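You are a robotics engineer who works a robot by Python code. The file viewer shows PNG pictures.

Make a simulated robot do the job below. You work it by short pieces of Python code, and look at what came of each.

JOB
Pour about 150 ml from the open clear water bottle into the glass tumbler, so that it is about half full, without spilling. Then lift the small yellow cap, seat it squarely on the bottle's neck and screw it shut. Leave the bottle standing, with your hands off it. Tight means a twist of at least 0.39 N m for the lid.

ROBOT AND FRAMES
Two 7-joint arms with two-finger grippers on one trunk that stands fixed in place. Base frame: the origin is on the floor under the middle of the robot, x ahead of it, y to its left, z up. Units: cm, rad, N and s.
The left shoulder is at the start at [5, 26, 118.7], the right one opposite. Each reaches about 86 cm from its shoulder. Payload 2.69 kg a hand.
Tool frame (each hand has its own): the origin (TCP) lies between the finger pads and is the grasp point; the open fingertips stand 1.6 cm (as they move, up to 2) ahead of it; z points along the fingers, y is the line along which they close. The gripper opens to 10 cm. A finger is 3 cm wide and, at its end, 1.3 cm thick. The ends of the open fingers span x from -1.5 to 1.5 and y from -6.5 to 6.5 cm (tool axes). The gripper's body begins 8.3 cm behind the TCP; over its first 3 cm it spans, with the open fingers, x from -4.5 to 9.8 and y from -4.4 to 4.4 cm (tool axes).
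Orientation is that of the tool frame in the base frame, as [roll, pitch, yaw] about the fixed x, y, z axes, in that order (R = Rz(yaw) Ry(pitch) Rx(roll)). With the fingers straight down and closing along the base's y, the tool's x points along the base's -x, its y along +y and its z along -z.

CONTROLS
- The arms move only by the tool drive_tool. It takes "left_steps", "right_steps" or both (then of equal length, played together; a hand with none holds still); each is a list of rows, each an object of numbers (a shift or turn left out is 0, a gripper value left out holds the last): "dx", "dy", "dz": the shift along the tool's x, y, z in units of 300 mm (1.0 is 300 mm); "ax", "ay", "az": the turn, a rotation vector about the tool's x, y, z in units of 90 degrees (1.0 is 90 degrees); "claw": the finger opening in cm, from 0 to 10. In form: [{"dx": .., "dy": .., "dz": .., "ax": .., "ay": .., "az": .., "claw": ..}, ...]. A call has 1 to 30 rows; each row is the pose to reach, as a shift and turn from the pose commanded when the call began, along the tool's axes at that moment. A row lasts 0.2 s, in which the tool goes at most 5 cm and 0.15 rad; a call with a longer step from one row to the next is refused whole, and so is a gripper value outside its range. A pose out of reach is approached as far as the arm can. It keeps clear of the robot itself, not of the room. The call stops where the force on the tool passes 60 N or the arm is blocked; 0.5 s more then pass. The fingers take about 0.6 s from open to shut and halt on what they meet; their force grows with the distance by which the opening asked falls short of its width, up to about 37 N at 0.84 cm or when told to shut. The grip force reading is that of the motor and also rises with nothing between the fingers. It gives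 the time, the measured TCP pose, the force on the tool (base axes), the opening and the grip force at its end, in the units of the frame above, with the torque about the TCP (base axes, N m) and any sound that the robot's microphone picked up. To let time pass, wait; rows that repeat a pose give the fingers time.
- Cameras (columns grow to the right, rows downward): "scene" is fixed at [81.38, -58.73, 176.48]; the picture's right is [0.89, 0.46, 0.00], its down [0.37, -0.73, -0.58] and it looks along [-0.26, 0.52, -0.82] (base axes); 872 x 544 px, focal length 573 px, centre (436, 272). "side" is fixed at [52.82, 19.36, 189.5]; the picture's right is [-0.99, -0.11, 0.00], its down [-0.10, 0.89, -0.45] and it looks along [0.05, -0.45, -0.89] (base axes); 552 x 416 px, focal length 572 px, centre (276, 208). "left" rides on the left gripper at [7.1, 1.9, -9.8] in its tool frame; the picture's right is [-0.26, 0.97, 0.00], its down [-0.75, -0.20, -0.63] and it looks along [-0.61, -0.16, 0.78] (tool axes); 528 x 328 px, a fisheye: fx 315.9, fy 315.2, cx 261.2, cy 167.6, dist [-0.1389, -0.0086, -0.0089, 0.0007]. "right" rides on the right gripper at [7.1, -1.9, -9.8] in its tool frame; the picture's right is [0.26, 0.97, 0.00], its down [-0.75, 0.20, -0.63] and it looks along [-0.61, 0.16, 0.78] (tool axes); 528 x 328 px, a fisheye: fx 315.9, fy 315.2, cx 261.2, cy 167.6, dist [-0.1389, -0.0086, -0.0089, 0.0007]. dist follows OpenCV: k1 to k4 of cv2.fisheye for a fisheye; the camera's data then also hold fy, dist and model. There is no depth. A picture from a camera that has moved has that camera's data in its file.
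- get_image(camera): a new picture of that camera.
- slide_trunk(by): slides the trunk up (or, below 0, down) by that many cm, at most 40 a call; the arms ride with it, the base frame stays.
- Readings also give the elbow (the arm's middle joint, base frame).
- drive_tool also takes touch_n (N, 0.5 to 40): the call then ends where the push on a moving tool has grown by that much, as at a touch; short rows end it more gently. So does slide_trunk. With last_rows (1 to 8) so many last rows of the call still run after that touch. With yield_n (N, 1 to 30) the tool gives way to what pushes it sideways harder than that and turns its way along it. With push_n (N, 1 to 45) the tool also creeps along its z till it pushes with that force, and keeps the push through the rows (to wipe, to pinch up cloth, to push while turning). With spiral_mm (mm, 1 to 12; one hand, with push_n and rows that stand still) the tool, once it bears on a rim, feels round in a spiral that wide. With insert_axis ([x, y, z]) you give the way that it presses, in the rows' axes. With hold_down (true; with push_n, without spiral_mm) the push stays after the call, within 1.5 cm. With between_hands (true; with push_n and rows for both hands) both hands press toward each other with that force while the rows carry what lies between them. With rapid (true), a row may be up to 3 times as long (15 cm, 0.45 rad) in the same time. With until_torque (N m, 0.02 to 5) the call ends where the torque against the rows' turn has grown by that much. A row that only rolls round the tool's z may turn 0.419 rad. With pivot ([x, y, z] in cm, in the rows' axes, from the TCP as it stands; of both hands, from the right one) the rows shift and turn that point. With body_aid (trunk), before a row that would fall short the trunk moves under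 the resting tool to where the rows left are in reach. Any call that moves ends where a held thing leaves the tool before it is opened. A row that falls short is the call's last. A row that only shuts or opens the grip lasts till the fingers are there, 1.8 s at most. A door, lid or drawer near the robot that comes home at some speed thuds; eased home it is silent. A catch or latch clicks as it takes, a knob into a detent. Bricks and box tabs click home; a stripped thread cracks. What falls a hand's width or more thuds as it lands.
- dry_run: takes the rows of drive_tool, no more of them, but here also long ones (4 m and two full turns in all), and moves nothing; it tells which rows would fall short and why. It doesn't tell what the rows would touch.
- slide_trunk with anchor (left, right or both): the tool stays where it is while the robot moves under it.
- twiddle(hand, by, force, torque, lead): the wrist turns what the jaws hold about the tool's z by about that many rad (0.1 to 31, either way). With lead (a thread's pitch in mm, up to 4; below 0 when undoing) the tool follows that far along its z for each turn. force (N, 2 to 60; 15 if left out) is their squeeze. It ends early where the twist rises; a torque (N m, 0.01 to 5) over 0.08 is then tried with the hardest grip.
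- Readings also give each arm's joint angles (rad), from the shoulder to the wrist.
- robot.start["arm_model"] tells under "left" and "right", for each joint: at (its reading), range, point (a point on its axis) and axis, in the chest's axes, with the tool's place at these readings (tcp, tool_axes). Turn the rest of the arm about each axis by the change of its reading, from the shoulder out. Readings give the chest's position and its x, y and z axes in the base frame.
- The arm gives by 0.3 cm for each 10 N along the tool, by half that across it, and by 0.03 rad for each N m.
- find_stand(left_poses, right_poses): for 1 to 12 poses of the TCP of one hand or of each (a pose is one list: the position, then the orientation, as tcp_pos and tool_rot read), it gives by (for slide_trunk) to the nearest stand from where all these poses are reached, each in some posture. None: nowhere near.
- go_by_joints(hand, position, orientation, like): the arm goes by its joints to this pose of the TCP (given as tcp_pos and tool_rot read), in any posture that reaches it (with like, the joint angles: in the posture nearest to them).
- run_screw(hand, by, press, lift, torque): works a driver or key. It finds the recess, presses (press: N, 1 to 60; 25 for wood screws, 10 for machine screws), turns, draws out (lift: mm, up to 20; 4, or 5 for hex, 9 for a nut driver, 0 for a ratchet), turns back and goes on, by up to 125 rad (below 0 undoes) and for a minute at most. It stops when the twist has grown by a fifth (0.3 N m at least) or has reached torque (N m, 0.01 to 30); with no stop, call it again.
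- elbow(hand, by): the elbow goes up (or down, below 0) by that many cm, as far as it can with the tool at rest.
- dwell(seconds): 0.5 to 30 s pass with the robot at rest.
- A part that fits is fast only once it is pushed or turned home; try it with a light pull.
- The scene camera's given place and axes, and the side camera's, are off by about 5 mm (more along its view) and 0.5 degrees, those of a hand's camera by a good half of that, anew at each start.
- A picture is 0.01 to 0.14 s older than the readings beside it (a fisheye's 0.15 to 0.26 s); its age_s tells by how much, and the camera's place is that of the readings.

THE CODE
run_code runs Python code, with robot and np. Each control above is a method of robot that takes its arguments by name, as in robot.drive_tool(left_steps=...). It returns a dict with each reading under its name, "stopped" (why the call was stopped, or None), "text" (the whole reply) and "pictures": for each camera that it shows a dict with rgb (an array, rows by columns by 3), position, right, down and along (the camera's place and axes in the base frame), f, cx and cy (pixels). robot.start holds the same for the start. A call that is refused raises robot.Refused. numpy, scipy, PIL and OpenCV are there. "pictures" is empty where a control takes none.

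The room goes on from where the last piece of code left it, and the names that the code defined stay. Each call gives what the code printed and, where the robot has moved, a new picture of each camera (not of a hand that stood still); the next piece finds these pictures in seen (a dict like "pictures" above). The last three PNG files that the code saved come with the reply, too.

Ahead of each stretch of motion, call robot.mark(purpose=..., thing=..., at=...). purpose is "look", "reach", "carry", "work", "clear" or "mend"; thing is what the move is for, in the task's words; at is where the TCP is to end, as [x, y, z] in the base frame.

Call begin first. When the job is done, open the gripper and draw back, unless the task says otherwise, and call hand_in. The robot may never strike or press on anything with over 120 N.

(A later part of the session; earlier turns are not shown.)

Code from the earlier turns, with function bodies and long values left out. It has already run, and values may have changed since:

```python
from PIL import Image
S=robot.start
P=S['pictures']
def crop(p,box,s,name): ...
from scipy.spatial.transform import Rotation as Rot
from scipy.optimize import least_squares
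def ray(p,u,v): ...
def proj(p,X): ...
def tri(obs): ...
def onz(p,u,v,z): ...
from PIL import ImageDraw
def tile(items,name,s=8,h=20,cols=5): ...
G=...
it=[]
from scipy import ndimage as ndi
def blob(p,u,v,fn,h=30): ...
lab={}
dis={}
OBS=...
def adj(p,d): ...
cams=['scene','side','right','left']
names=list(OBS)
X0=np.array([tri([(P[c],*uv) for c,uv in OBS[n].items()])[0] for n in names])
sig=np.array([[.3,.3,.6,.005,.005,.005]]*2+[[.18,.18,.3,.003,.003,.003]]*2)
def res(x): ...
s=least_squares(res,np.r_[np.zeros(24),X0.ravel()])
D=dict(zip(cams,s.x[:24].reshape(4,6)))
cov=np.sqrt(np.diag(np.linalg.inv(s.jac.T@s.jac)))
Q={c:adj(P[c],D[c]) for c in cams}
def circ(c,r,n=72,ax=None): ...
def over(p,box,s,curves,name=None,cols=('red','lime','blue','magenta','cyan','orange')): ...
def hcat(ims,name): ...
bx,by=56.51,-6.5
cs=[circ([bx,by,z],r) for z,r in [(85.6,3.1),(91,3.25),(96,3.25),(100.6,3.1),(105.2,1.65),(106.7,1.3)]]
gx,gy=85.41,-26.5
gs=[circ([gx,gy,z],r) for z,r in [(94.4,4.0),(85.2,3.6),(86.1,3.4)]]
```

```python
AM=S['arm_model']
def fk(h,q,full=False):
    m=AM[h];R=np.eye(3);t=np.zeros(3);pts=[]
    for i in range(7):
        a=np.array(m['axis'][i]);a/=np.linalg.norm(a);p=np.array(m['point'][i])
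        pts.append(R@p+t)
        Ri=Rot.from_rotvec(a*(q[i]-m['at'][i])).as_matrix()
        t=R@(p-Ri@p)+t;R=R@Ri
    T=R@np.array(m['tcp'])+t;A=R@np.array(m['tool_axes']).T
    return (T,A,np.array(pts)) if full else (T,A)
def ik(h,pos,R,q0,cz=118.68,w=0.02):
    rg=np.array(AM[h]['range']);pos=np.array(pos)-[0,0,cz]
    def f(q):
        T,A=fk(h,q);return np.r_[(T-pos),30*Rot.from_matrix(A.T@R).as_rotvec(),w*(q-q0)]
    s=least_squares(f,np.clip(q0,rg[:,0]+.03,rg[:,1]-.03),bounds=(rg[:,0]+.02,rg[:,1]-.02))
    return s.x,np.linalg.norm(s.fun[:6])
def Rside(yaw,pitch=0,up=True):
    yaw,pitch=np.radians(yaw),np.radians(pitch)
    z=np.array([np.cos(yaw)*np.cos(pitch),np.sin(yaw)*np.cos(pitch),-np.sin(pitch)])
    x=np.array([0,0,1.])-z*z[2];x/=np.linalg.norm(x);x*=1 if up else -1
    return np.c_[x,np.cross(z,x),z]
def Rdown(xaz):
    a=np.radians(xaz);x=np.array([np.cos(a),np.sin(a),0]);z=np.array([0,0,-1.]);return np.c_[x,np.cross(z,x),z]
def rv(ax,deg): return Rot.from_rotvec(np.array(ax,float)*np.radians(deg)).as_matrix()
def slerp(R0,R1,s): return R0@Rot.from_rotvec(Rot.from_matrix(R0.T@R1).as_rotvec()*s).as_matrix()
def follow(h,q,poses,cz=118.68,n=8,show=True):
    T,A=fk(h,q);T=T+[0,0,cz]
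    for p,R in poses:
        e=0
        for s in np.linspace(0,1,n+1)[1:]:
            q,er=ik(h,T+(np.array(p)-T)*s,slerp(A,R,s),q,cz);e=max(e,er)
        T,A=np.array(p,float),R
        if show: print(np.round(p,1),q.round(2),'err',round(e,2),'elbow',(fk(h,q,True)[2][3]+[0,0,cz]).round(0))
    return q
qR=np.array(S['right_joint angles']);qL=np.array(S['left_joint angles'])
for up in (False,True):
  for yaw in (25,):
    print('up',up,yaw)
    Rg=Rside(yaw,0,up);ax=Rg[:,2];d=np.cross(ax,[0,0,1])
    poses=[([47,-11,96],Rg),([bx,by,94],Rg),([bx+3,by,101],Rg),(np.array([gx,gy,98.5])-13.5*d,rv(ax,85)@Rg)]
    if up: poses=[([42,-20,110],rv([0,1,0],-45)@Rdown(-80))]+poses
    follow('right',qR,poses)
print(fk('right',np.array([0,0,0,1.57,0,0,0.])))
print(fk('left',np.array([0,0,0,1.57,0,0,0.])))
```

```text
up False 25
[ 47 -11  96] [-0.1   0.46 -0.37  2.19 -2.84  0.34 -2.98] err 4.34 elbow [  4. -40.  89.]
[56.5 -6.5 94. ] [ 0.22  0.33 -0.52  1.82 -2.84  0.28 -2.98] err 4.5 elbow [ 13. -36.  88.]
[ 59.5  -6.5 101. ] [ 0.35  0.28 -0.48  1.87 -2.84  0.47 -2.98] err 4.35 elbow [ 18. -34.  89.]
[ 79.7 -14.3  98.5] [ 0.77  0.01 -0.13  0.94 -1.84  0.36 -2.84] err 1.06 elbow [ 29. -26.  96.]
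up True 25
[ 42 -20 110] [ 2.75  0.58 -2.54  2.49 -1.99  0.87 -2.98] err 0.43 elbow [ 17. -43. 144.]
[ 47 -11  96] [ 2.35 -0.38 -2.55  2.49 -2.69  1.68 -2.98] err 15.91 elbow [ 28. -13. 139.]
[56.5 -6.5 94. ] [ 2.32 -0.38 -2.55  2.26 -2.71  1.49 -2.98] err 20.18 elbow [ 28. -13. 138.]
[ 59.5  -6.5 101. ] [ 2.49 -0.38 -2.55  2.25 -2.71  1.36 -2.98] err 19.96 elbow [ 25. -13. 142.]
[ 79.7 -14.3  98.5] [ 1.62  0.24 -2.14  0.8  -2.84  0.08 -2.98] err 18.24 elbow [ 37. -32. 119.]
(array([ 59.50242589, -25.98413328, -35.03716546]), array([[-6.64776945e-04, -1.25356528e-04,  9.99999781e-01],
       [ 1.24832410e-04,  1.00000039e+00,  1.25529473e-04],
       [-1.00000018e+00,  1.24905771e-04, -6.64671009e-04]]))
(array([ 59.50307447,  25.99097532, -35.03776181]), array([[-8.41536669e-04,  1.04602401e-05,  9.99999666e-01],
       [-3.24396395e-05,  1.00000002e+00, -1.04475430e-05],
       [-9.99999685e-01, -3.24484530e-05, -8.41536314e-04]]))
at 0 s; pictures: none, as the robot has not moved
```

```python
print('handle',tri([(Q['right'],256,60.5),(Q['left'],114.5,67),(Q['side'],309.5,279)]))
q0=np.array([0.1,0.5,-0.5,2.0,0.8,-0.6,-0.8])
for gyaw,ayaw in [(0,25),(5,35),(10,40),(0,35)]:
    print(gyaw,ayaw)
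    Rg=Rside(gyaw,0,False);ax=Rside(ayaw)[:,2];d=np.cross(ax,[0,0,1])
    pre=np.array([bx,by,95.2])-8*Rg[:,2]
    q,e=ik('right',pre,Rg,q0);print(q.round(2),e)
    poses=[([bx,by,95.2],Rg),([bx+3,by-1,99],Rg),([70,-12,99],rv(ax,15)@Rg),(np.array([gx,gy,96])-12*d,rv(ax,60)@Rg),(np.array([gx,gy,97.5])-13*d,rv(ax,85)@Rg)]
    follow('right',q,poses)
def eul(R): return Rot.from_matrix(R).as_euler('xyz').tolist()
print(robot.find_stand(right_poses=[[66.7,-12.2,87]+eul(Rdown(-60)),[57.5,-2.7,109]+eul(Rdown(-60))])['text'])
def table(prof,thetas,H=21.5,rl=1.08):
    hs=np.arange(0.05,H,0.1);r=np.interp(hs,*zip(*prof));out=[]
    for th in np.radians(thetas):
        zl=H*np.cos(th)-rl*np.sin(th)
        c=np.clip((zl-hs*np.cos(th))/np.sin(th)/np.maximum(r,1e-6),-1,1)
        out.append((r**2*(np.pi-np.arccos(c)+c*np.sqrt(1-c*c))).sum()*.1)
    return np.array(out),(np.pi*r[hs<14.5]**2).sum()*.1
prof=[(0,2.6),(0.8,3.05),(13.8,3.05),(14.5,2.95),(16,2.5),(19,1.15),(19.3,1.08),(21.5,1.08)]
th=np.arange(60,95,2);V,V0=table(prof,th);print(V0,dict(zip(th,(V0-V).round())))
```

```text
handle (array([ 50.21, -22.56,  74.79]), [0.24, 0.07, 0.17])
0 25
[-0.32 -0.38 -0.4   2.01 -1.13 -0.3   0.63] 0.00028440538919005475
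[56.5 -6.5 95.2] [-0.04 -0.37 -0.31  1.8  -1.02 -0.35  0.61] err 0.0 elbow [  6. -14.  88.]
[59.5 -7.5 99. ] [ 0.1  -0.3  -0.33  1.8  -0.84 -0.49  0.52] err 0.0 elbow [ 10. -16.  88.]
[ 70 -12  99] [ 0.43 -0.22 -0.18  1.52 -0.49 -0.55  0.57] err 0.0 elbow [ 20. -19.  90.]
[ 80.3 -15.6  96. ] [ 0.82 -0.16  0.06  1.    0.11 -0.64  0.72] err 0.0 elbow [ 30. -21.  98.]
[ 79.9 -14.7  97.5] [ 0.88 -0.18  0.2   0.98  0.3  -0.83  0.85] err 0.0 elbow [ 31. -20. 100.]
5 35
[-0.33 -0.38 -0.34  2.05 -0.53 -0.24  0.06] 0.00022638724123045953
[56.5 -6.5 95.2] [-0.06 -0.38 -0.25  1.83 -0.57 -0.28  0.16] err 0.0 elbow [  5. -13.  88.]
[59.5 -7.5 99. ] [ 0.08 -0.34 -0.25  1.83 -0.5  -0.41  0.15] err 0.0 elbow [  9. -15.  88.]
[ 70 -12  99] [ 0.42 -0.25 -0.1   1.54 -0.21 -0.55  0.24] err 0.0 elbow [ 20. -18.  90.]
[ 78.5 -16.7  96. ] [ 0.81 -0.18  0.19  1.08  0.24 -0.84  0.43] err 0.0 elbow [ 30. -20.  98.]
[ 78.  -15.9  97.5] [ 0.92 -0.19  0.33  1.    0.33 -1.08  0.65] err 0.0 elbow [ 32. -21. 100.]
10 40
[-0.33 -0.38 -0.26  2.09  0.1  -0.28 -0.53] 8.371649018960658e-05
[56.5 -6.5 95.2] [-0.06 -0.38 -0.2   1.85 -0.07 -0.29 -0.32] err 0.0 elbow [  5. -13.  88.]
[59.5 -7.5 99. ] [ 0.07 -0.38 -0.17  1.85 -0.08 -0.41 -0.29] err 0.0 elbow [  9. -13.  88.]
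[ 70 -12  99] [ 0.43 -0.33  0.04  1.55  0.08 -0.57 -0.16] err 0.0 elbow [ 20. -16.  91.]
[ 77.7 -17.3  96. ] [ 0.83 -0.24  0.38  1.1   0.27 -0.94  0.19] err 0.0 elbow [ 30. -19.  98.]
[ 77.1 -16.5  97.5] [ 0.96 -0.23  0.51  1.    0.3  -1.19  0.47] err 0.0 elbow [ 32. -19. 101.]
0 35
[-0.32 -0.38 -0.4   2.01 -1.13 -0.3   0.63] 0.00028440538919005475
[56.5 -6.5 95.2] [-0.04 -0.37 -0.31  1.8  -1.02 -0.35  0.61] err 0.0 elbow [  6. -14.  88.]
[59.5 -7.5 99. ] [ 0.1  -0.3  -0.33  1.8  -0.84 -0.49  0.52] err 0.0 elbow [ 10. -16.  88.]
[ 70 -12  99] [ 0.44 -0.21 -0.19  1.53 -0.45 -0.61  0.53] err 0.0 elbow [ 21. -19.  90.]
[ 78.5 -16.7  96. ] [ 0.83 -0.14  0.09  1.07  0.15 -0.88  0.6 ] err 0.0 elbow [ 30. -21.  98.]
[ 78.  -15.9  97.5] [ 0.95 -0.15  0.24  0.97  0.3  -1.12  0.75] err 0.0 elbow [ 33. -22. 101.]
by: None
419.81372961163254 {np.int64(60): np.float64(-67.0), np.int64(62): np.float64(-64.0), np.int64(64): np.float64(-60.0), np.int64(66): np.float64(-54.0), np.int64(68): np.float64(-48.0), np.int64(70): np.float64(-39.0), np.int64(72): np.float64(-29.0), np.int64(74): np.float64(-15.0), np.int64(76): np.float64(4.0), np.int64(78): np.float64(28.0), np.int64(80): np.float64(63.0), np.int64(82): np.float64(104.0), np.int64(84): np.float64(150.0), np.int64(86): np.float64(197.0), np.int64(88): np.float64(243.0), np.int64(90): np.float64(289.0), np.int64(92): np.float64(330.0), np.int64(94): np.float64(367.0)}
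at 0 s; pictures: scene, side
```

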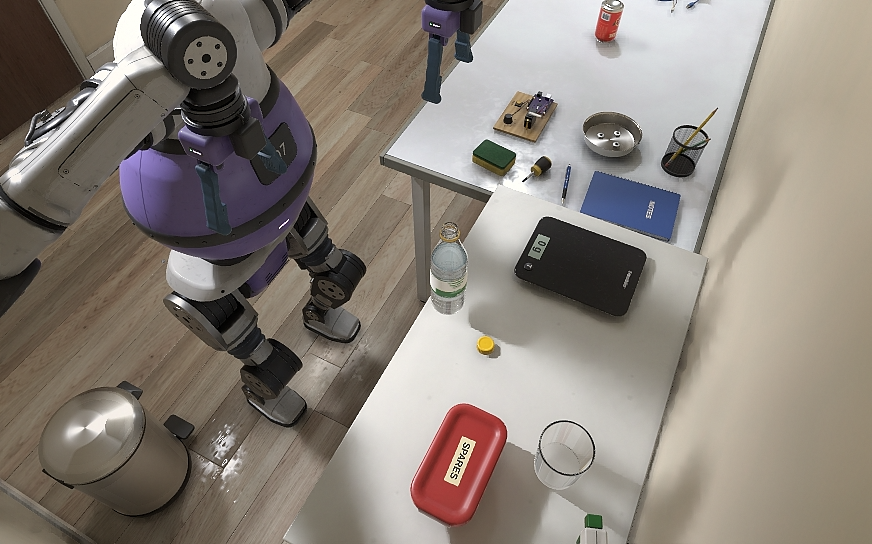

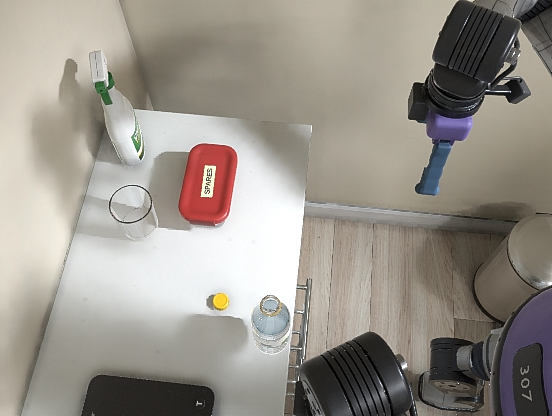

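```python
for p in ([66.7,-12.2,87],[65.7,-12.2,87],[64.7,-12.2,87],[63,-12.2,87],[57.5,-2.7,109]):
    print(p,[robot.find_stand(right_poses=[p+eul(Rdown(a))])['text'] for a in (-60,-120,180)])
for lean in (3,6,10,15):
    print(lean,[robot.find_stand(right_poses=[[66.7,-12.2,87]+eul(rv([0.218,-0.976,0],lean)@Rdown(a))])['text'] for a in (-80,-120,180)])
def Rof(r,h): return Rot.from_euler('xyz',r[h+'_tool_rot']).as_matrix()
def row(p0,R0,p,R,claw=None):
    d=R0.T@(np.array(p,float)-p0)/30;a=Rot.from_matrix(R0.T@R).as_rotvec()/(np.pi/2)
    o=dict(zip(('dx','dy','dz','ax','ay','az'),map(float,np.r_[d,a])))
    if claw is not None:o['claw']=float(claw)
    return o
p0=np.array(S['right_tcp_pos']);R0=Rof(S,'right')
print(robot.dry_run(right_steps=[row(p0,R0,[64,-14,100],Rdown(180)),row(p0,R0,[66.7,-12.2,87],Rdown(180))])['text'])
print(robot.dry_run(right_steps=[row(p0,R0,[48,-8,95.2],Rside(10,0,False)),row(p0,R0,[bx,by,95.2],Rside(10,0,False))])['text'])
```

```text
[66.7, -12.2, 87] ['by: None', 'by: None', 'by: None']
[65.7, -12.2, 87] ['by: None', 'by: None', 'by: None']
[64.7, -12.2, 87] ['by: -10.0', 'by: -10.0', 'by: -10.0']
[63, -12.2, 87] ['by: -10.0', 'by: -10.0', 'by: -10.0']
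[57.5, -2.7, 109] ['by: 0.0', 'by: 0.0', 'by: 0.0']
3 ['by: None', 'by: None', 'by: None']
6 ['by: -10.0', 'by: -10.0', 'by: -10.0']
10 ['by: -10.0', 'by: -10.0', 'by: -10.0']
15 ['by: -10.0', 'by: -10.0', 'by: -10.0']
every row is in reach
right hand would fall short: row 1, 2 (row 1: joint 3, 5 at its end (1 is at the shoulder); short by 8.3 cm and 0.367 rad; another posture of the arm reaches the last pose; with body_aid the robot looks for a place from which the rows are in reach)
at 0 s; pictures: scene, side
```

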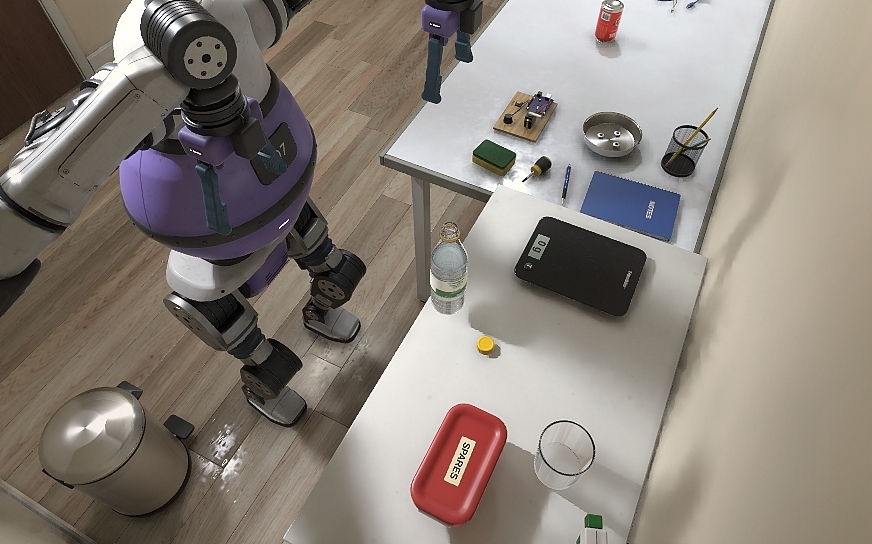

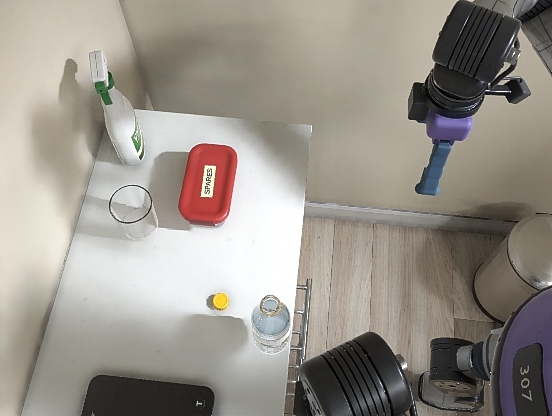

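```python
def swivel(h,q):
    T,A,pts=fk(h,q,True);s,e,w=pts[1],pts[3],pts[5];n=(w-s)/np.linalg.norm(w-s)
    dn=np.array([0,0,-1.]);dn=dn-n*(dn@n);dn/=np.linalg.norm(dn);out=np.cross(dn,n)*(1 if h=='right' else -1)
    return np.degrees(np.arctan2((e-s)@out,(e-s)@dn))
def iks(h,pos,R,sw,q0,cz=118.68):
    pos=np.array(pos,float)-[0,0,cz]
    def f(q):
        T,A=fk(h,q);return np.r_[(T-pos),30*Rot.from_matrix(A.T@R).as_rotvec(),.2*(swivel(h,q)-sw)]
    s=least_squares(f,q0,method='lm');q=(s.x+np.pi)%(2*np.pi)-np.pi
    return q,np.linalg.norm(s.fun)
print(swivel('right',qR),swivel('left',qL))
for cz in (118.68,110.68):
 for gyaw,ayaw in [(10,35),(0,30)]:
  for sw in (35,60):
    print('cz',cz,gyaw,ayaw,sw)
    Rg=Rside(gyaw,0,True);ax=Rside(ayaw)[:,2];d=np.cross(ax,[0,0,1])
    poses=[(np.array([bx,by,95])-8*Rg[:,2],Rg),([bx,by,95],Rg),([70,-12,99],rv(ax,15)@Rg),(np.array([gx,gy,96])-12*d,rv(ax,60)@Rg),(np.array([gx,gy,97.5])-13*d,rv(ax,85)@Rg)]
    q=np.array([0.2,0.6,-0.8,2,-1.5,0.8,-1.5])
    for p,R in poses:
        q,e=iks('right',p,R,sw,q,cz);print('  ',q.round(2),round(e,2),(fk('right',q,True)[2][3]+[0,0,cz]).round())
Rg=Rside(10,0,True)
q1,e=iks('right',np.array([bx,by,95])-8*Rg[:,2],Rg,50,np.array([0.2,0.6,-0.8,2,-1.5,0.8,-1.5]))
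rows=[]
for s_ in np.linspace(0,1,11)[1:]:
    T,A=fk('right',qR+(q1-qR)*s_);print((T+[0,0,118.68]).round(1),A[:,2].round(2),A[:,0].round(2));rows.append(row(p0,R0,T+[0,0,118.68],A))
print(robot.dry_run(right_steps=rows)['text'])
```

```text
83.54400388924135 112.33790071935634
cz 118.68 10 35 35
   [ 0.24  0.46 -0.98  2.08 -0.94 -0.94 -1.86] 0.0 [ 13. -39.  89.]
   [ 0.37  0.34 -0.9   1.85 -0.85 -0.82 -1.88] 0.0 [ 18. -36.  90.]
   [ 0.62  0.28 -0.67  1.55 -0.3  -0.62 -2.05] 0.0 [ 25. -34.  93.]
   [ 0.87  0.26 -0.57  1.07  0.66 -0.56 -2.2 ] 0.0 [ 31. -34.  99.]
   [ 0.93  0.28 -0.55  1.02  1.   -0.7  -2.09] 0.0 [ 32. -34. 101.]
cz 118.68 10 35 60
   [ 0.64  0.6  -1.42  2.08 -0.85 -1.24 -1.59] 0.0 [ 22. -43.  96.]
   [ 0.7   0.49 -1.31  1.85 -0.77 -1.07 -1.58] 0.0 [ 25. -40.  96.]
   [ 0.86  0.48 -1.08  1.55 -0.36 -0.72 -1.58] 0.0 [ 28. -40. 100.]
   [ 1.03  0.42 -1.    1.07  0.7  -0.42 -1.83] 0.0 [ 32. -38. 104.]
   [ 1.09  0.43 -0.99  1.02  1.24 -0.51 -1.92] 0.0 [ 33. -38. 105.]
cz 118.68 0 30 35
   [ 0.35  0.36 -1.13  2.01 -1.01 -1.24 -1.82] 0.0 [ 17. -36.  89.]
   [ 0.43  0.28 -0.99  1.8  -0.93 -1.06 -1.82] 0.0 [ 19. -33.  90.]
   [ 0.65  0.23 -0.73  1.53 -0.49 -0.83 -1.89] 0.0 [ 26. -32.  94.]
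   [ 0.92  0.21 -0.61  1.04  0.38 -0.66 -1.91] 0.0 [ 32. -32. 100.]
   [ 0.98  0.23 -0.58  0.98  0.79 -0.76 -1.87] 0.0 [ 33. -33. 102.]
cz 118.68 0 30 60
   [ 0.73  0.45 -1.53  2.01 -0.82 -1.54 -1.59] 0.0 [ 26. -38.  96.]
   [ 0.76  0.4  -1.38  1.8  -0.76 -1.32 -1.57] 0.0 [ 27. -37.  96.]
   [ 0.9   0.41 -1.13  1.53 -0.4  -0.96 -1.54] 0.0 [ 30. -37. 100.]
   [ 1.08  0.35 -1.04  1.04  0.47 -0.57 -1.57] 0.0 [ 33. -36. 105.]
   [ 1.14  0.37 -1.01  0.98  1.02 -0.59 -1.67] 0.0 [ 34. -36. 106.]
cz 110.68 10 35 35
   [ 0.34  0.43 -0.93  2.25 -0.7  -1.07 -2.11] 0.0 [ 16. -38.  82.]
   [ 0.46  0.32 -0.85  2.   -0.61 -0.95 -2.12] 0.0 [ 20. -35.  83.]
   [ 0.72  0.29 -0.63  1.65 -0.12 -0.79 -2.21] 0.0 [ 27. -34.  88.]
   [ 0.96  0.29 -0.55  1.17  0.64 -0.73 -2.12] 0.0 [ 32. -34.  94.]
   [ 1.03  0.3  -0.54  1.1   0.95 -0.84 -1.96] 0.0 [ 33. -35.  96.]
cz 110.68 10 35 60
   [ 0.74  0.59 -1.33  2.25 -0.65 -1.32 -1.77] 0.0 [ 24. -43.  90.]
   [ 0.8   0.51 -1.24  2.   -0.56 -1.15 -1.77] 0.0 [ 27. -40.  91.]
   [ 0.98  0.5  -1.03  1.65 -0.13 -0.83 -1.76] 0.0 [ 30. -40.  95.]
   [ 1.14  0.46 -0.99  1.17  0.76 -0.58 -1.82] 0.0 [ 33. -39.  99.]
   [ 1.2   0.46 -0.98  1.1   1.2  -0.64 -1.8 ] 0.0 [ 34. -39. 101.]
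cz 110.68 0 30 35
   [ 0.44  0.32 -1.07  2.17 -0.85 -1.34 -2.05] 0.0 [ 19. -35.  82.]
   [ 0.52  0.26 -0.94  1.95 -0.75 -1.16 -2.04] 0.0 [ 22. -33.  83.]
   [ 0.76  0.23 -0.69  1.63 -0.32 -0.97 -2.06] 0.0 [ 28. -32.  88.]
   [ 1.01  0.23 -0.59  1.13  0.42 -0.84 -1.91] 0.0 [ 33. -32.  95.]
   [ 1.09  0.25 -0.57  1.05  0.78 -0.91 -1.8 ] 0.0 [ 34. -33.  97.]
cz 110.68 0 30 60
   [ 0.83  0.44 -1.43  2.17 -0.68 -1.61 -1.76] 0.0 [ 28. -38.  90.]
   [ 0.85  0.41 -1.3   1.95 -0.6  -1.39 -1.75] 0.0 [ 29. -37.  91.]
   [ 1.01  0.42 -1.08  1.63 -0.21 -1.06 -1.69] 0.0 [ 32. -38.  95.]
   [ 1.18  0.39 -1.01  1.13  0.58 -0.72 -1.62] 0.0 [ 34. -37. 100.]
   [ 1.25  0.4  -1.    1.05  1.03 -0.73 -1.61] 0.0 [ 35. -37. 102.]
[ 38.8 -17.7 119.3] [-0.05  0.27 -0.96] [-1.   -0.01  0.05]
[ 39.9 -10.8 116.2] [-0.1   0.53 -0.84] [-0.99  0.01  0.12]
[ 40.7  -4.8 114.4] [-0.12  0.75 -0.65] [-0.97  0.04  0.22]
[ 41.7  -0.2 113.5] [-0.08  0.91 -0.41] [-0.93  0.08  0.35]
[ 43.4   2.8 113. ] [ 0.04  0.99 -0.16] [-0.86  0.11  0.49]
[ 45.6   3.9 112.1] [0.22 0.97 0.05] [-0.75  0.13  0.65]
[ 47.9   3.1 110. ] [0.45 0.87 0.19] [-0.6   0.13  0.79]
[ 49.8   0.6 106.4] [0.68 0.69 0.23] [-0.41  0.11  0.9 ]
[ 50.3  -3.2 101.3] [0.88 0.45 0.16] [-0.21  0.06  0.98]
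[48.6 -7.9 95. ] [ 0.98  0.17 -0.  ] [-0. -0.  1.]
every row is in reach
at 0 s; pictures: scene, side
```

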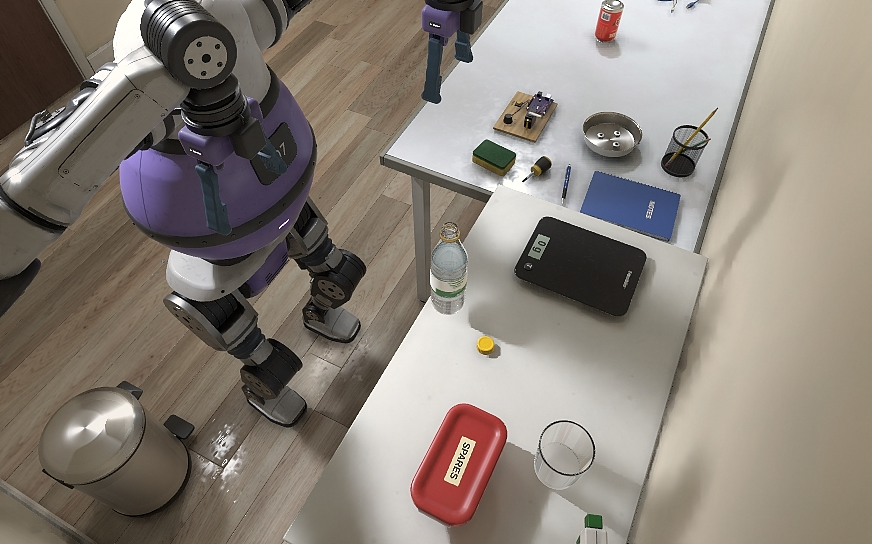

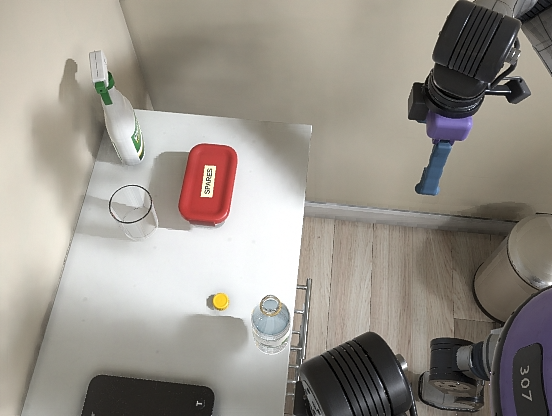

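```python
from scipy.optimize import minimize
HP=np.array([[x,y,1.6] for x in(-1.5,1.5) for y in(-6.5,6.5)]+[[0,y,-4] for y in(-7,7)]+[[x,y,z] for x in(-4.5,9.8) for y in(-4.4,4.4) for z in(-8.3,-13)]+[[x,y,-20] for x in(-6,6) for y in(-6,6)])
GY=8;Rg=Rside(GY,0,True);ZG=94.5
pre=np.array([bx,by,ZG+1])-8*Rg[:,2]
q1,e=iks('right',pre,Rg,50,np.array([0.4,0.5,-1.2,2,-.9,-1.1,-1.7]))
CZ=np.array([0,0,118.68])
def bez(h,qa,qb,c,n=24):
    out=[]
    for s_ in np.linspace(0,1,n+1):
        T,A=fk(h,qa+(qb-qa)*s_+4*s_*(1-s_)*c);out.append((T+CZ,A))
    return out
def clear(path):
    pts=np.concatenate([T+HP@A.T for T,A in path])
    left=np.linalg.norm(np.maximum(np.abs(pts-[45,10.6,140])-[7,7,19.6],0),axis=1).min()
    bot=np.hypot(np.maximum(np.hypot(pts[:,0]-bx,pts[:,1]-by)-3.2,0),np.maximum(pts[:,2]-107,0)).min()
    return left,bot,pts[:,0].min(),pts[:,2].min()
def lens(path):
    return sum(np.linalg.norm(b[0]-a[0]) for a,b in zip(path,path[1:])),sum(Rot.from_matrix(a[1].T@b[1]).magnitude() for a,b in zip(path,path[1:]))
def cost(c):
    p=bez('right',qR,q1,c,12);l,b,x,z=clear(p);L,A=lens(p)
    return L+15*A+5*max(0,9-l)**2+5*max(0,5.5-b)**2+5*max(0,21.5-x)**2+5*max(0,89-z)**2+8*c@c
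o=minimize(cost,np.zeros(7),method='Powell',options=dict(maxfev=500,xtol=.02));print(o.x.round(2))
path=bez('right',qR,q1,o.x,120);print(clear(path),lens(path))
for T,A in path[::12]:print(T.round(1),A[:,2].round(2),A[:,0].round(2))
def resample(path,dp=4.,da=.135,ease=True):
    w=np.r_[0,np.cumsum([max(np.linalg.norm(b[0]-a[0])/dp,Rot.from_matrix(a[1].T@b[1]).magnitude()/da,1e-9) for a,b in zip(path,path[1:])])]
    n=int(np.ceil(w[-1]))
    st=np.ones(n) if not ease else np.r_[.35,.7,np.ones(max(n-2,0)),.7,.35]
    out=[]
    for t in np.cumsum(st)/st.sum()*w[-1]:
        i=min(np.searchsorted(w,t-1e-9),len(w)-1);s_=(t-w[i-1])/(w[i]-w[i-1])
        out.append((path[i-1][0]+(path[i][0]-path[i-1][0])*s_,slerp(path[i-1][1],path[i][1],s_)))
    return out
path[0]=(p0,R0);path[-1]=(pre,Rg)
pl=resample(path);rows=[row(p0,R0,*x) for x in pl];print(len(rows))
print(robot.dry_run(right_steps=rows)['text'])
ax=Rside(35)[:,2];d=np.cross(ax,[0,0,1])
more=[([bx,by,ZG],Rg),([70,-12,99],rv(ax,15)@Rg),(np.array([gx,gy,96])-12*d,rv(ax,60)@Rg),(np.array([gx,gy,97])-13.5*d,rv(ax,90)@Rg)]
print(robot.dry_run(right_steps=rows[1::2]+[row(p0,R0,*x) for x in more])['text'])
```

```text
[-0.65  0.39  0.33  0.22 -0.22 -0.09  0.11]
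(np.float64(17.09360808055759), np.float64(5.386238588593021), np.float64(25.044236247742454), np.float64(88.71249107187772)) (np.float64(40.70742887279124), 3.1493193568964832)
[ 36.8 -25.  123.8] [ 0. -0. -1.] [-1.  0. -0.]
[ 39.  -20.7 114.2] [-0.07  0.34 -0.94] [-0.99  0.1   0.11]
[ 39.4 -16.9 107.8] [-0.06  0.61 -0.79] [-0.95  0.21  0.24]
[ 39.5 -13.6 103.9] [ 0.02  0.8  -0.6 ] [-0.88  0.3   0.37]
[ 40.  -11.2 102. ] [ 0.15  0.9  -0.4 ] [-0.78  0.36  0.52]
[ 41.1  -9.9 101.3] [ 0.32  0.93 -0.2 ] [-0.66  0.37  0.65]
[ 42.9  -9.7 101. ] [ 0.51  0.86 -0.03] [-0.53  0.34  0.77]
[ 45.  -10.3 100.4] [0.7  0.71 0.09] [-0.39  0.28  0.88]
[ 46.9 -10.9  99.1] [0.85 0.51 0.13] [-0.26  0.19  0.95]
[ 48.2 -10.4  97.2] [0.95 0.3  0.09] [-0.12  0.09  0.99]
[48.6 -7.6 95.5] [ 0.99  0.14 -0.  ] [-0. -0.  1.]
26
right hand would fall short: row 25 (row 25: the arm would meet the robot's body; short by 1.0 cm and 0.07 rad; another posture of the arm reaches the last pose; with body_aid the robot looks for a place from which the rows are in reach)
right hand would fall short: row 13, 15, 16, 17 (row 13: the arm would meet the robot's body; short by 2.1 cm and 0.14 rad; another posture of the arm reaches the last pose; with body_aid the robot looks for a place from which the rows are in reach)
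at 0 s; pictures: scene, side
```

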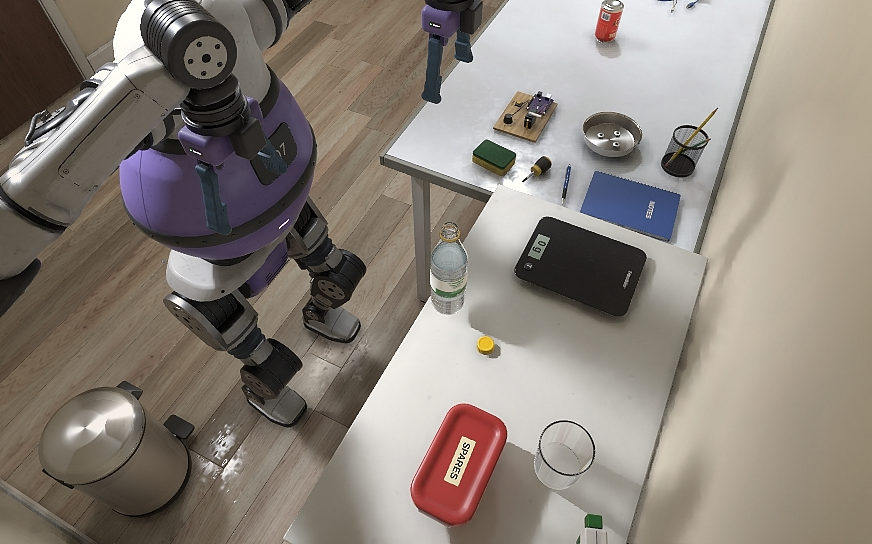

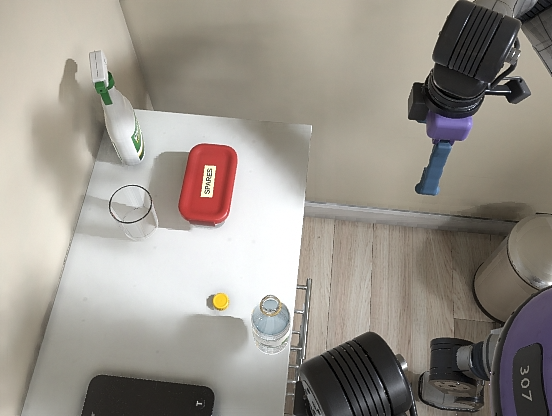

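```python
for sw in (35,50,65):
  q1,e=iks('right',pre,Rg,sw,np.array([0.4,0.5,-1.2,2,-.9,-1.1,-1.7]))
  for nm,c in [('0',0*o.x),('.4',.4*o.x),('sh',np.array([-.3,.2,.1,0,0,0,0])),('sh2',np.array([-.3,.2,-.1,.1,0.1,0,0]))]:
    path=bez('right',qR,q1,c,120);path[0]=(p0,R0);path[-1]=(pre,Rg)
    pl=resample(path,4.5,.145,False);rows=[row(p0,R0,*x) for x in pl]
    print(sw,nm,np.round(clear(path),1),np.round(lens(path),1),len(rows),robot.dry_run(right_steps=(rows+[row(p0,R0,*x) for x in more])[-30:])['text'])
```

```text
35 0 [ 0.2  0.  27.1 89.5] [59.1  3.4] 24 right hand would fall short: row 26, 27, 28 (row 26: joint 3, 7 at its end (1 is at the shoulder); short by 3.0 cm and 1.152 rad; another posture of the arm reaches the last pose; with body_aid the robot looks for a place from which the rows are in reach)
35 .4 [ 6.3  0.  27.1 89.5] [48.3  3.3] 23 right hand would fall short: row 23, 25, 26, 27 (row 23: the arm would meet the robot's body; short by 1.0 cm and 0.07 rad; another posture of the arm reaches the last pose; with body_aid the robot looks for a place from which the rows are in reach)
35 sh [11.3  0.  27.1 88.4] [42.5  3.2] 23 right hand would fall short: row 23, 25, 26, 27 (row 23: the arm would meet the robot's body; short by 1.2 cm and 0.157 rad; another posture of the arm reaches the last pose; with body_aid the robot looks for a place from which the rows are in reach)
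35 sh2 [14.7  2.4 24.5 88.1] [53.8  3.3] 24 right hand would fall short: row 24, 26, 27, 28 (row 24: the arm would meet the robot's body; short by 0.7 cm and 0.052 rad; another posture of the arm reaches the last pose; with body_aid the robot looks for a place from which the rows are in reach)
50 0 [ 0.7  0.  27.1 89.5] [57.   3.3] 24 right hand would fall short: row 26, 27, 28 (row 26: joint 3, 7 at its end (1 is at the shoulder); short by 3.0 cm and 1.152 rad; another posture of the arm reaches the last pose; with body_aid the robot looks for a place from which the rows are in reach)
50 .4 [ 6.8  0.  27.1 89.5] [46.9  3.3] 23 right hand would fall short: row 25, 26, 27 (row 25: joint 3, 7 at its end (1 is at the shoulder); short by 2.9 cm and 1.152 rad; another posture of the arm reaches the last pose; with body_aid the robot looks for a place from which the rows are in reach)
50 sh [11.6  0.  27.1 88.7] [41.5  3.2] 23 right hand would fall short: row 25, 26, 27 (row 25: joint 3, 7 at its end (1 is at the shoulder); short by 2.9 cm and 1.152 rad; another posture of the arm reaches the last pose; with body_aid the robot looks for a place from which the rows are in reach)
50 sh2 [15.   2.2 25.4 88.1] [50.4  3.3] 23 right hand would fall short: row 25, 26, 27 (row 25: joint 3, 7 at its end (1 is at the shoulder); short by 3.0 cm and 1.152 rad; another posture of the arm reaches the last pose; with body_aid the robot looks for a place from which the rows are in reach)
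65 0 [ 0.9  0.  27.1 89.5] [56.4  3.3] 23 right hand would fall short: row 25, 26, 27 (row 25: joint 3, 7 at its end (1 is at the shoulder); short by 3.0 cm and 1.152 rad; another posture of the arm reaches the last pose; with body_aid the robot looks for a place from which the rows are in reach)
65 .4 [ 6.7  0.  27.1 89.5] [46.9  3.2] 23 right hand would fall short: row 25, 26, 27 (row 25: joint 3, 7 at its end (1 is at the shoulder); short by 3.0 cm and 1.152 rad; another posture of the arm reaches the last pose; with body_aid the robot looks for a place from which the rows are in reach)
65 sh [11.4  0.  27.1 89.2] [42.   3.2] 22 right hand would fall short: row 24, 25, 26 (row 24: joint 3, 7 at its end (1 is at the shoulder); short by 2.9 cm and 1.152 rad; another posture of the arm reaches the last pose; with body_aid the robot looks for a place from which the rows are in reach)
65 sh2 [14.8  1.9 26.5 88.4] [48.7  3.3] 23 right hand would fall short: row 25, 26, 27 (row 25: joint 3, 7 at its end (1 is at the shoulder); short by 2.9 cm and 1.152 rad; another posture of the arm reaches the last pose; with body_aid the robot looks for a place from which the rows are in reach)
at 0 s; pictures: scene, side
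```

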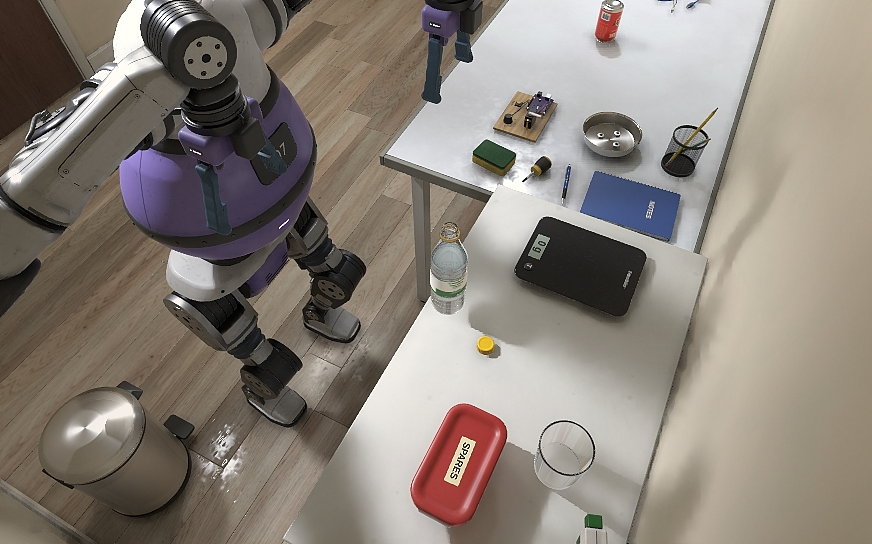

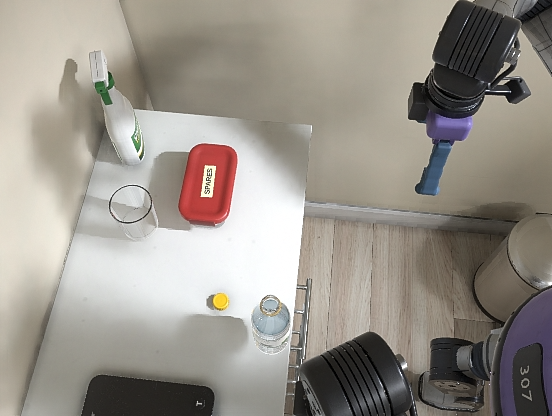

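```python
cand=[]
for x in (42,44,46):
 for y in (-10,-13,-16,-19):
  for z in (95,98):
   for yaw in (8,18,28):
    for sw in (40,55):
        R=Rside(yaw,0,True);q,e=iks('right',[x,y,z],R,sw,np.array([0.4,0.5,-1.2,2,-.9,-1.1,-1.7]))
        path=bez('right',qR,q,np.zeros(7),24);c=clear(path)
        if c[0]>6.5 and c[1]>4.5 and c[2]>22.5 and q[5]<-.45: cand.append((round(np.linalg.norm(pre-[x,y,z]),1),x,y,z,yaw,sw,np.round(c,1),q.round(2),np.round(lens(path),1)))
cand.sort(key=lambda a:a[0])
for c in cand[:16]:print(c)
```

```text
at 0 s; pictures: none, as the robot has not moved
```

```python
cand=[]
for x in (42,45,48):
 for y in (-10,-16,-22):
  for z in (92,96):
   for yaw in (8,25):
    for sw in (40,60):
        R=Rside(yaw,0,True);q,e=iks('right',[x,y,z],R,sw,np.array([0.4,0.5,-1.2,2,-.9,-1.1,-1.7]))
        path=bez('right',qR,q,np.zeros(7),24);c=clear(path)
        if c[1]>3: print(x,y,z,yaw,sw,np.round(c,1),q.round(2),np.round(lens(path),1))
```

```text
42 -10 92 25 40 [ 6.9  4.1 21.3 86. ] [-0.03  0.67 -0.85  2.19 -1.07 -0.57 -1.69] [50.9  3.1]
42 -10 92 25 60 [ 8.2  3.2 21.3 86. ] [ 0.33  0.82 -1.26  2.19 -1.1  -0.85 -1.47] [48.3  3. ]
42 -10 96 8 40 [ 3.3  3.8 21.4 90. ] [ 0.25  0.61 -1.18  2.27 -1.03 -1.18 -1.78] [54.4  3.4]
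42 -10 96 25 40 [ 3.8  5.  21.3 90. ] [-0.    0.67 -0.82  2.3  -0.86 -0.62 -1.89] [50.4  3.2]
42 -10 96 25 60 [ 6.   4.2 21.3 90. ] [ 0.37  0.84 -1.23  2.3  -0.95 -0.87 -1.6 ] [46.6  3. ]
42 -16 92 25 40 [ 5.9  4.5 21.3 86. ] [-0.31  0.63 -0.46  2.22 -1.   -0.27 -1.77] [52.6  3.2]
42 -16 92 25 60 [ 9.4  3.2 21.3 86. ] [-0.06  0.88 -0.79  2.22 -1.19 -0.55 -1.41] [47.7  3. ]
42 -16 96 8 40 [ 3.4  4.2 21.4 90. ] [-0.04  0.7  -0.84  2.34 -1.03 -0.93 -1.78] [54.2  3.4]
42 -16 96 8 60 [ 4.7  3.1 21.4 90. ] [ 0.35  0.86 -1.27  2.34 -0.99 -1.21 -1.58] [51.1  3.3]
42 -16 96 25 40 [ 3.2  6.  21.3 90. ] [-0.29  0.64 -0.43  2.33 -0.63 -0.33 -2.11] [53.3  3.4]
42 -16 96 25 60 [ 7.   4.8 21.3 90. ] [-0.05  0.91 -0.75  2.33 -0.97 -0.57 -1.59] [45.9  3.1]
42 -22 92 8 40 [ 5.3  3.2 21.4 86. ] [-0.38  0.64 -0.44  2.26 -1.17 -0.56 -1.63] [57.6  3.4]
42 -22 92 25 60 [10.   3.1 21.3 86. ] [-0.4   0.8  -0.33  2.21 -1.39 -0.24 -1.21] [49.3  3. ]
42 -22 96 8 40 [ 3.   6.1 21.4 90. ] [-0.36  0.65 -0.41  2.37 -0.95 -0.6  -1.84] [57.2  3.5]
42 -22 96 8 60 [ 6.1  4.5 21.4 90. ] [-0.12  0.92 -0.72  2.37 -1.03 -0.88 -1.57] [51.2  3.3]
42 -22 96 25 40 [ 8.7  7.3 21.3 89.7] [-0.47  0.52 -0.07  2.32  0.62 -0.18  2.96] [68.8  7.3]
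42 -22 96 25 60 [ 7.1  6.  21.3 90. ] [-0.4   0.84 -0.26  2.32 -0.92 -0.25 -1.63] [47.8  3.1]
45 -16 96 8 40 [ 1.6  3.  24.4 90. ] [ 0.01  0.66 -0.79  2.28 -0.95 -0.87 -1.82] [56.1  3.4]
45 -16 96 25 40 [ 2.5  4.5 24.3 90. ] [-0.19  0.62 -0.44  2.26 -0.49 -0.33 -2.21] [55.4  3.4]
45 -22 96 8 40 [ 2.4  5.5 24.4 90. ] [-0.25  0.63 -0.42  2.31 -0.85 -0.59 -1.9 ] [58.7  3.5]
45 -22 96 8 60 [ 5.2  3.7 24.4 90. ] [-0.02  0.9  -0.74  2.31 -0.95 -0.85 -1.6 ] [52.3  3.3]
45 -22 96 25 40 [ 8.   5.5 23.5 89.9] [-0.35  0.55 -0.12  2.25  0.51 -0.2   3.1 ] [68.3  7.4]
45 -22 96 25 60 [ 6.7  4.8 24.3 90. ] [-0.26  0.85 -0.34  2.25 -0.82 -0.27 -1.68] [48.5  3.1]
48 -16 96 25 40 [ 2.6  4.1 27.  90. ] [-0.09  0.6  -0.45  2.19 -0.38 -0.33 -2.28] [57.5  3.4]
48 -22 92 25 40 [ 7.3  3.4 24.6 86. ] [-0.26  0.54 -0.2   2.08  0.71 -0.1   2.89] [72.1  7.3]
48 -22 96 8 40 [ 2.3  5.  27.  90. ] [-0.15  0.61 -0.43  2.23 -0.77 -0.58 -1.95] [60.4  3.5]
48 -22 96 8 60 [ 4.7  3.8 27.  90. ] [ 0.08  0.87 -0.75  2.23 -0.88 -0.82 -1.61] [53.7  3.3]
48 -22 96 25 40 [ 6.5  6.  26.5 90. ] [-0.23  0.56 -0.16  2.18  0.47 -0.21 -3.11] [68.7  3.9]
48 -22 96 25 60 [ 6.5  4.4 27.  90. ] [-0.12  0.86 -0.41  2.18 -0.75 -0.27 -1.71] [49.5  3.1]
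at 0 s; pictures: none, as the robot has not moved
```

```python
from scipy.interpolate import CubicSpline
from scipy.spatial.transform import RotationSpline
def spline(keys,n=150):
    t=np.r_[0,np.cumsum([max(np.linalg.norm(np.array(b[0],float)-a[0])/4,Rot.from_matrix(a[1].T@b[1]).magnitude()/.135,.3) for a,b in zip(keys,keys[1:])])]
    cs=CubicSpline(t,[np.array(k[0],float) for k in keys],bc_type='natural');rs=RotationSpline(t,Rot.from_matrix([k[1] for k in keys]))
    return [(cs(u),rs(u).as_matrix()) for u in np.linspace(0,t[-1],n)]
for GY,gp,ay,sp in [(70,0,45,20),(70,10,40,15),(65,15,35,15)]:
    Rg=Rside(GY,gp,True);hz=Rside(GY)[:,2];pre=np.array([bx,by,ZG+1])-8*hz
    ax=Rside(ay)[:,2];d=np.cross(ax,[0,0,1]);Rp=Rside(sp,gp)
    more=[([bx,by,ZG],Rg),([bx+3,by-1,99],Rg),([68,-13,100],rv(ax,20)@Rside(50,gp)),(np.array([gx,gy,96])-12*d,rv(ax,60)@Rp),(np.array([gx,gy,97])-13.5*d,rv(ax,90)@Rp)]
    path=spline([(p0,R0),(pre,Rg)]);pl=resample(path);rows=[row(p0,R0,*x) for x in pl]
    print(GY,gp,ay,sp,np.round(clear(path),1),np.round(lens(path),1),len(rows),robot.dry_run(right_steps=(rows+[row(p0,R0,*x) for x in more])[-30:])['text'])
    for sw in (50,90):
        q=np.array([0.5,0.6,-1,1.7,-1,0.8,-1.5])
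        for p,R in [(pre,Rg)]+more:
            q,e=iks('right',p,R,sw,q);print('  ',sw,q.round(2),round(e,2),(fk('right',q,True)[2][[3,5]]+CZ).round().tolist())
```

```text
70 0 45 20 [19.   4.7 27.1 89.5] [34.9  2.3] 20 right hand would fall short: row 24 (row 24: joint 4 at its end (1 is at the shoulder); short by 9.0 cm and 4.433 rad; another posture of the arm reaches the last pose; with body_aid the robot looks for a place from which the rows are in reach)
   50 [ 0.39  0.65 -0.51  1.59 -0.91  0.81 -1.46] 0.0 [[17.0, -45.0, 94.0], [47.0, -33.0, 95.0]]
   50 [ 0.56  0.53 -0.73  1.48 -0.88  0.66 -1.51] 0.0 [[22.0, -42.0, 95.0], [49.0, -26.0, 94.0]]
   50 [ 0.67  0.53 -0.72  1.44 -0.91  0.7  -1.39] 0.0 [[24.0, -42.0, 97.0], [52.0, -27.0, 99.0]]
   50 [ 0.72  0.52 -0.71  1.34 -0.92  0.42 -1.05] 0.0 [[25.0, -41.0, 98.0], [55.0, -29.0, 99.0]]
   50 [ 0.93  0.43 -0.77  1.08 -1.95  0.51  0.63] 0.0 [[30.0, -38.0, 102.0], [61.0, -28.0, 104.0]]
   50 [ 1.01  0.42 -0.77  0.97 -1.6   0.72  0.79] 0.0 [[32.0, -38.0, 104.0], [63.0, -30.0, 106.0]]
   90 [ 0.97  0.93 -1.43  1.59  0.15  0.61 -2.19] 0.0 [[23.0, -51.0, 107.0], [47.0, -33.0, 95.0]]
   90 [ 1.08  0.72 -1.57  1.48  0.34  0.53 -2.34] 0.0 [[28.0, -46.0, 106.0], [49.0, -26.0, 94.0]]
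   90 [ 1.17  0.72 -1.56  1.44  0.25  0.54 -2.16] 0.0 [[29.0, -46.0, 109.0], [52.0, -27.0, 99.0]]
   90 [ 1.19  0.71 -1.55  1.34  0.74  0.37 -2.23] 0.0 [[29.0, -46.0, 109.0], [55.0, -29.0, 99.0]]
   90 [ 1.3   0.57 -1.56  1.08  1.6  -0.15 -2.32] 0.0 [[33.0, -42.0, 111.0], [61.0, -28.0, 104.0]]
   90 [ 1.34  0.55 -1.55  0.97  2.36 -0.41 -2.58] 0.0 [[33.0, -41.0, 112.0], [63.0, -30.0, 106.0]]
70 10 40 15 [19.   4.5 27.1 92.5] [34.9  2.2] 19 right hand would fall short: row 23 (row 23: the arm is stretched; short by 9.1 cm and 4.363 rad; another posture of the arm reaches the last pose; with body_aid the robot looks for a place from which the rows are in reach)
   50 [ 0.43  0.67 -0.5   1.66 -1.18  0.83 -1.18] 0.0 [[18.0, -46.0, 95.0], [47.0, -33.0, 99.0]]
   50 [ 0.59  0.55 -0.72  1.55 -1.23  0.69 -1.15] 0.0 [[22.0, -42.0, 96.0], [50.0, -25.0, 98.0]]
   50 [ 0.71  0.55 -0.71  1.5  -1.22  0.75 -1.08] 0.0 [[25.0, -42.0, 98.0], [53.0, -26.0, 103.0]]
   50 [ 0.77  0.53 -0.7   1.34 -1.22  0.54 -0.74] 0.0 [[26.0, -42.0, 99.0], [56.0, -29.0, 102.0]]
   50 [ 1.02  0.39 -0.79  0.96 -1.83  0.63  0.54] 0.0 [[32.0, -37.0, 104.0], [63.0, -28.0, 105.0]]
   50 [ 1.09  0.36 -0.8   0.78 -1.4   0.8   0.62] 0.0 [[33.0, -36.0, 105.0], [65.0, -31.0, 106.0]]
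   90 [ 1.04  0.96 -1.45  1.66 -0.18  0.49 -1.84] 0.0 [[23.0, -52.0, 109.0], [47.0, -33.0, 99.0]]
   90 [ 1.14  0.75 -1.58  1.55 -0.03  0.38 -1.94] 0.0 [[28.0, -47.0, 108.0], [50.0, -25.0, 98.0]]
   90 [ 1.24  0.75 -1.57  1.5  -0.14  0.43 -1.75] 0.0 [[29.0, -47.0, 110.0], [53.0, -26.0, 103.0]]
   90 [ 1.24  0.72 -1.54  1.34  0.24  0.31 -1.71] 0.0 [[30.0, -46.0, 110.0], [56.0, -29.0, 102.0]]
   90 [ 1.34  0.51 -1.56  0.96 -1.15  0.31  0.48] 0.0 [[34.0, -40.0, 112.0], [63.0, -28.0, 105.0]]
   90 [ 1.35  0.46 -1.55  0.78 -0.57  0.58  0.39] 0.0 [[35.0, -39.0, 112.0], [65.0, -31.0, 106.0]]
65 15 35 15 [19.   4.7 27.1 93.3] [34.7  2.3] 19 right hand would fall short: row 23 (row 23: joint 4 at its end (1 is at the shoulder); short by 9.6 cm and 4.311 rad; another posture of the arm reaches the last pose; with body_aid the robot looks for a place from which the rows are in reach)
   50 [ 0.4   0.69 -0.49  1.78 -1.42  0.77 -0.93] 0.0 [[17.0, -46.0, 95.0], [45.0, -32.0, 101.0]]
   50 [ 0.59  0.57 -0.72  1.65 -1.51  0.64 -0.86] 0.0 [[22.0, -43.0, 96.0], [48.0, -24.0, 100.0]]
   50 [ 0.71  0.56 -0.71  1.59 -1.48  0.72 -0.81] 0.0 [[25.0, -42.0, 98.0], [51.0, -25.0, 104.0]]
   50 [ 0.79  0.53 -0.7   1.34 -1.29  0.59 -0.67] 0.0 [[27.0, -42.0, 99.0], [56.0, -29.0, 103.0]]
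   50 [ 1.04  0.36 -0.81  0.86 -1.66  0.61  0.4 ] 0.0 [[33.0, -36.0, 104.0], [64.0, -28.0, 105.0]]
   50 [ 1.09  0.33 -0.81  0.7  -1.23  0.75  0.46] 0.0 [[34.0, -35.0, 105.0], [65.0, -30.0, 104.0]]
   90 [ 1.07  1.   -1.46  1.78 -0.41  0.31 -1.58] 0.0 [[22.0, -53.0, 109.0], [45.0, -32.0, 101.0]]
   90 [ 1.17  0.77 -1.59  1.65 -0.3   0.21 -1.64] 0.0 [[28.0, -48.0, 109.0], [48.0, -24.0, 100.0]]
   90 [ 1.27  0.77 -1.58  1.59 -0.45  0.29 -1.41] 0.0 [[29.0, -48.0, 111.0], [51.0, -25.0, 104.0]]
   90 [ 1.26  0.72 -1.55  1.34  0.    0.31 -1.48] 0.0 [[30.0, -46.0, 111.0], [56.0, -29.0, 103.0]]
   90 [ 1.33  0.46 -1.56  0.86 -0.85  0.33  0.2 ] 0.0 [[35.0, -39.0, 111.0], [64.0, -28.0, 105.0]]
   90 [ 1.32  0.42 -1.55  0.7  -0.36  0.58  0.19] 0.0 [[35.0, -37.0, 111.0], [65.0, -30.0, 104.0]]
at 0 s; pictures: scene, side
```

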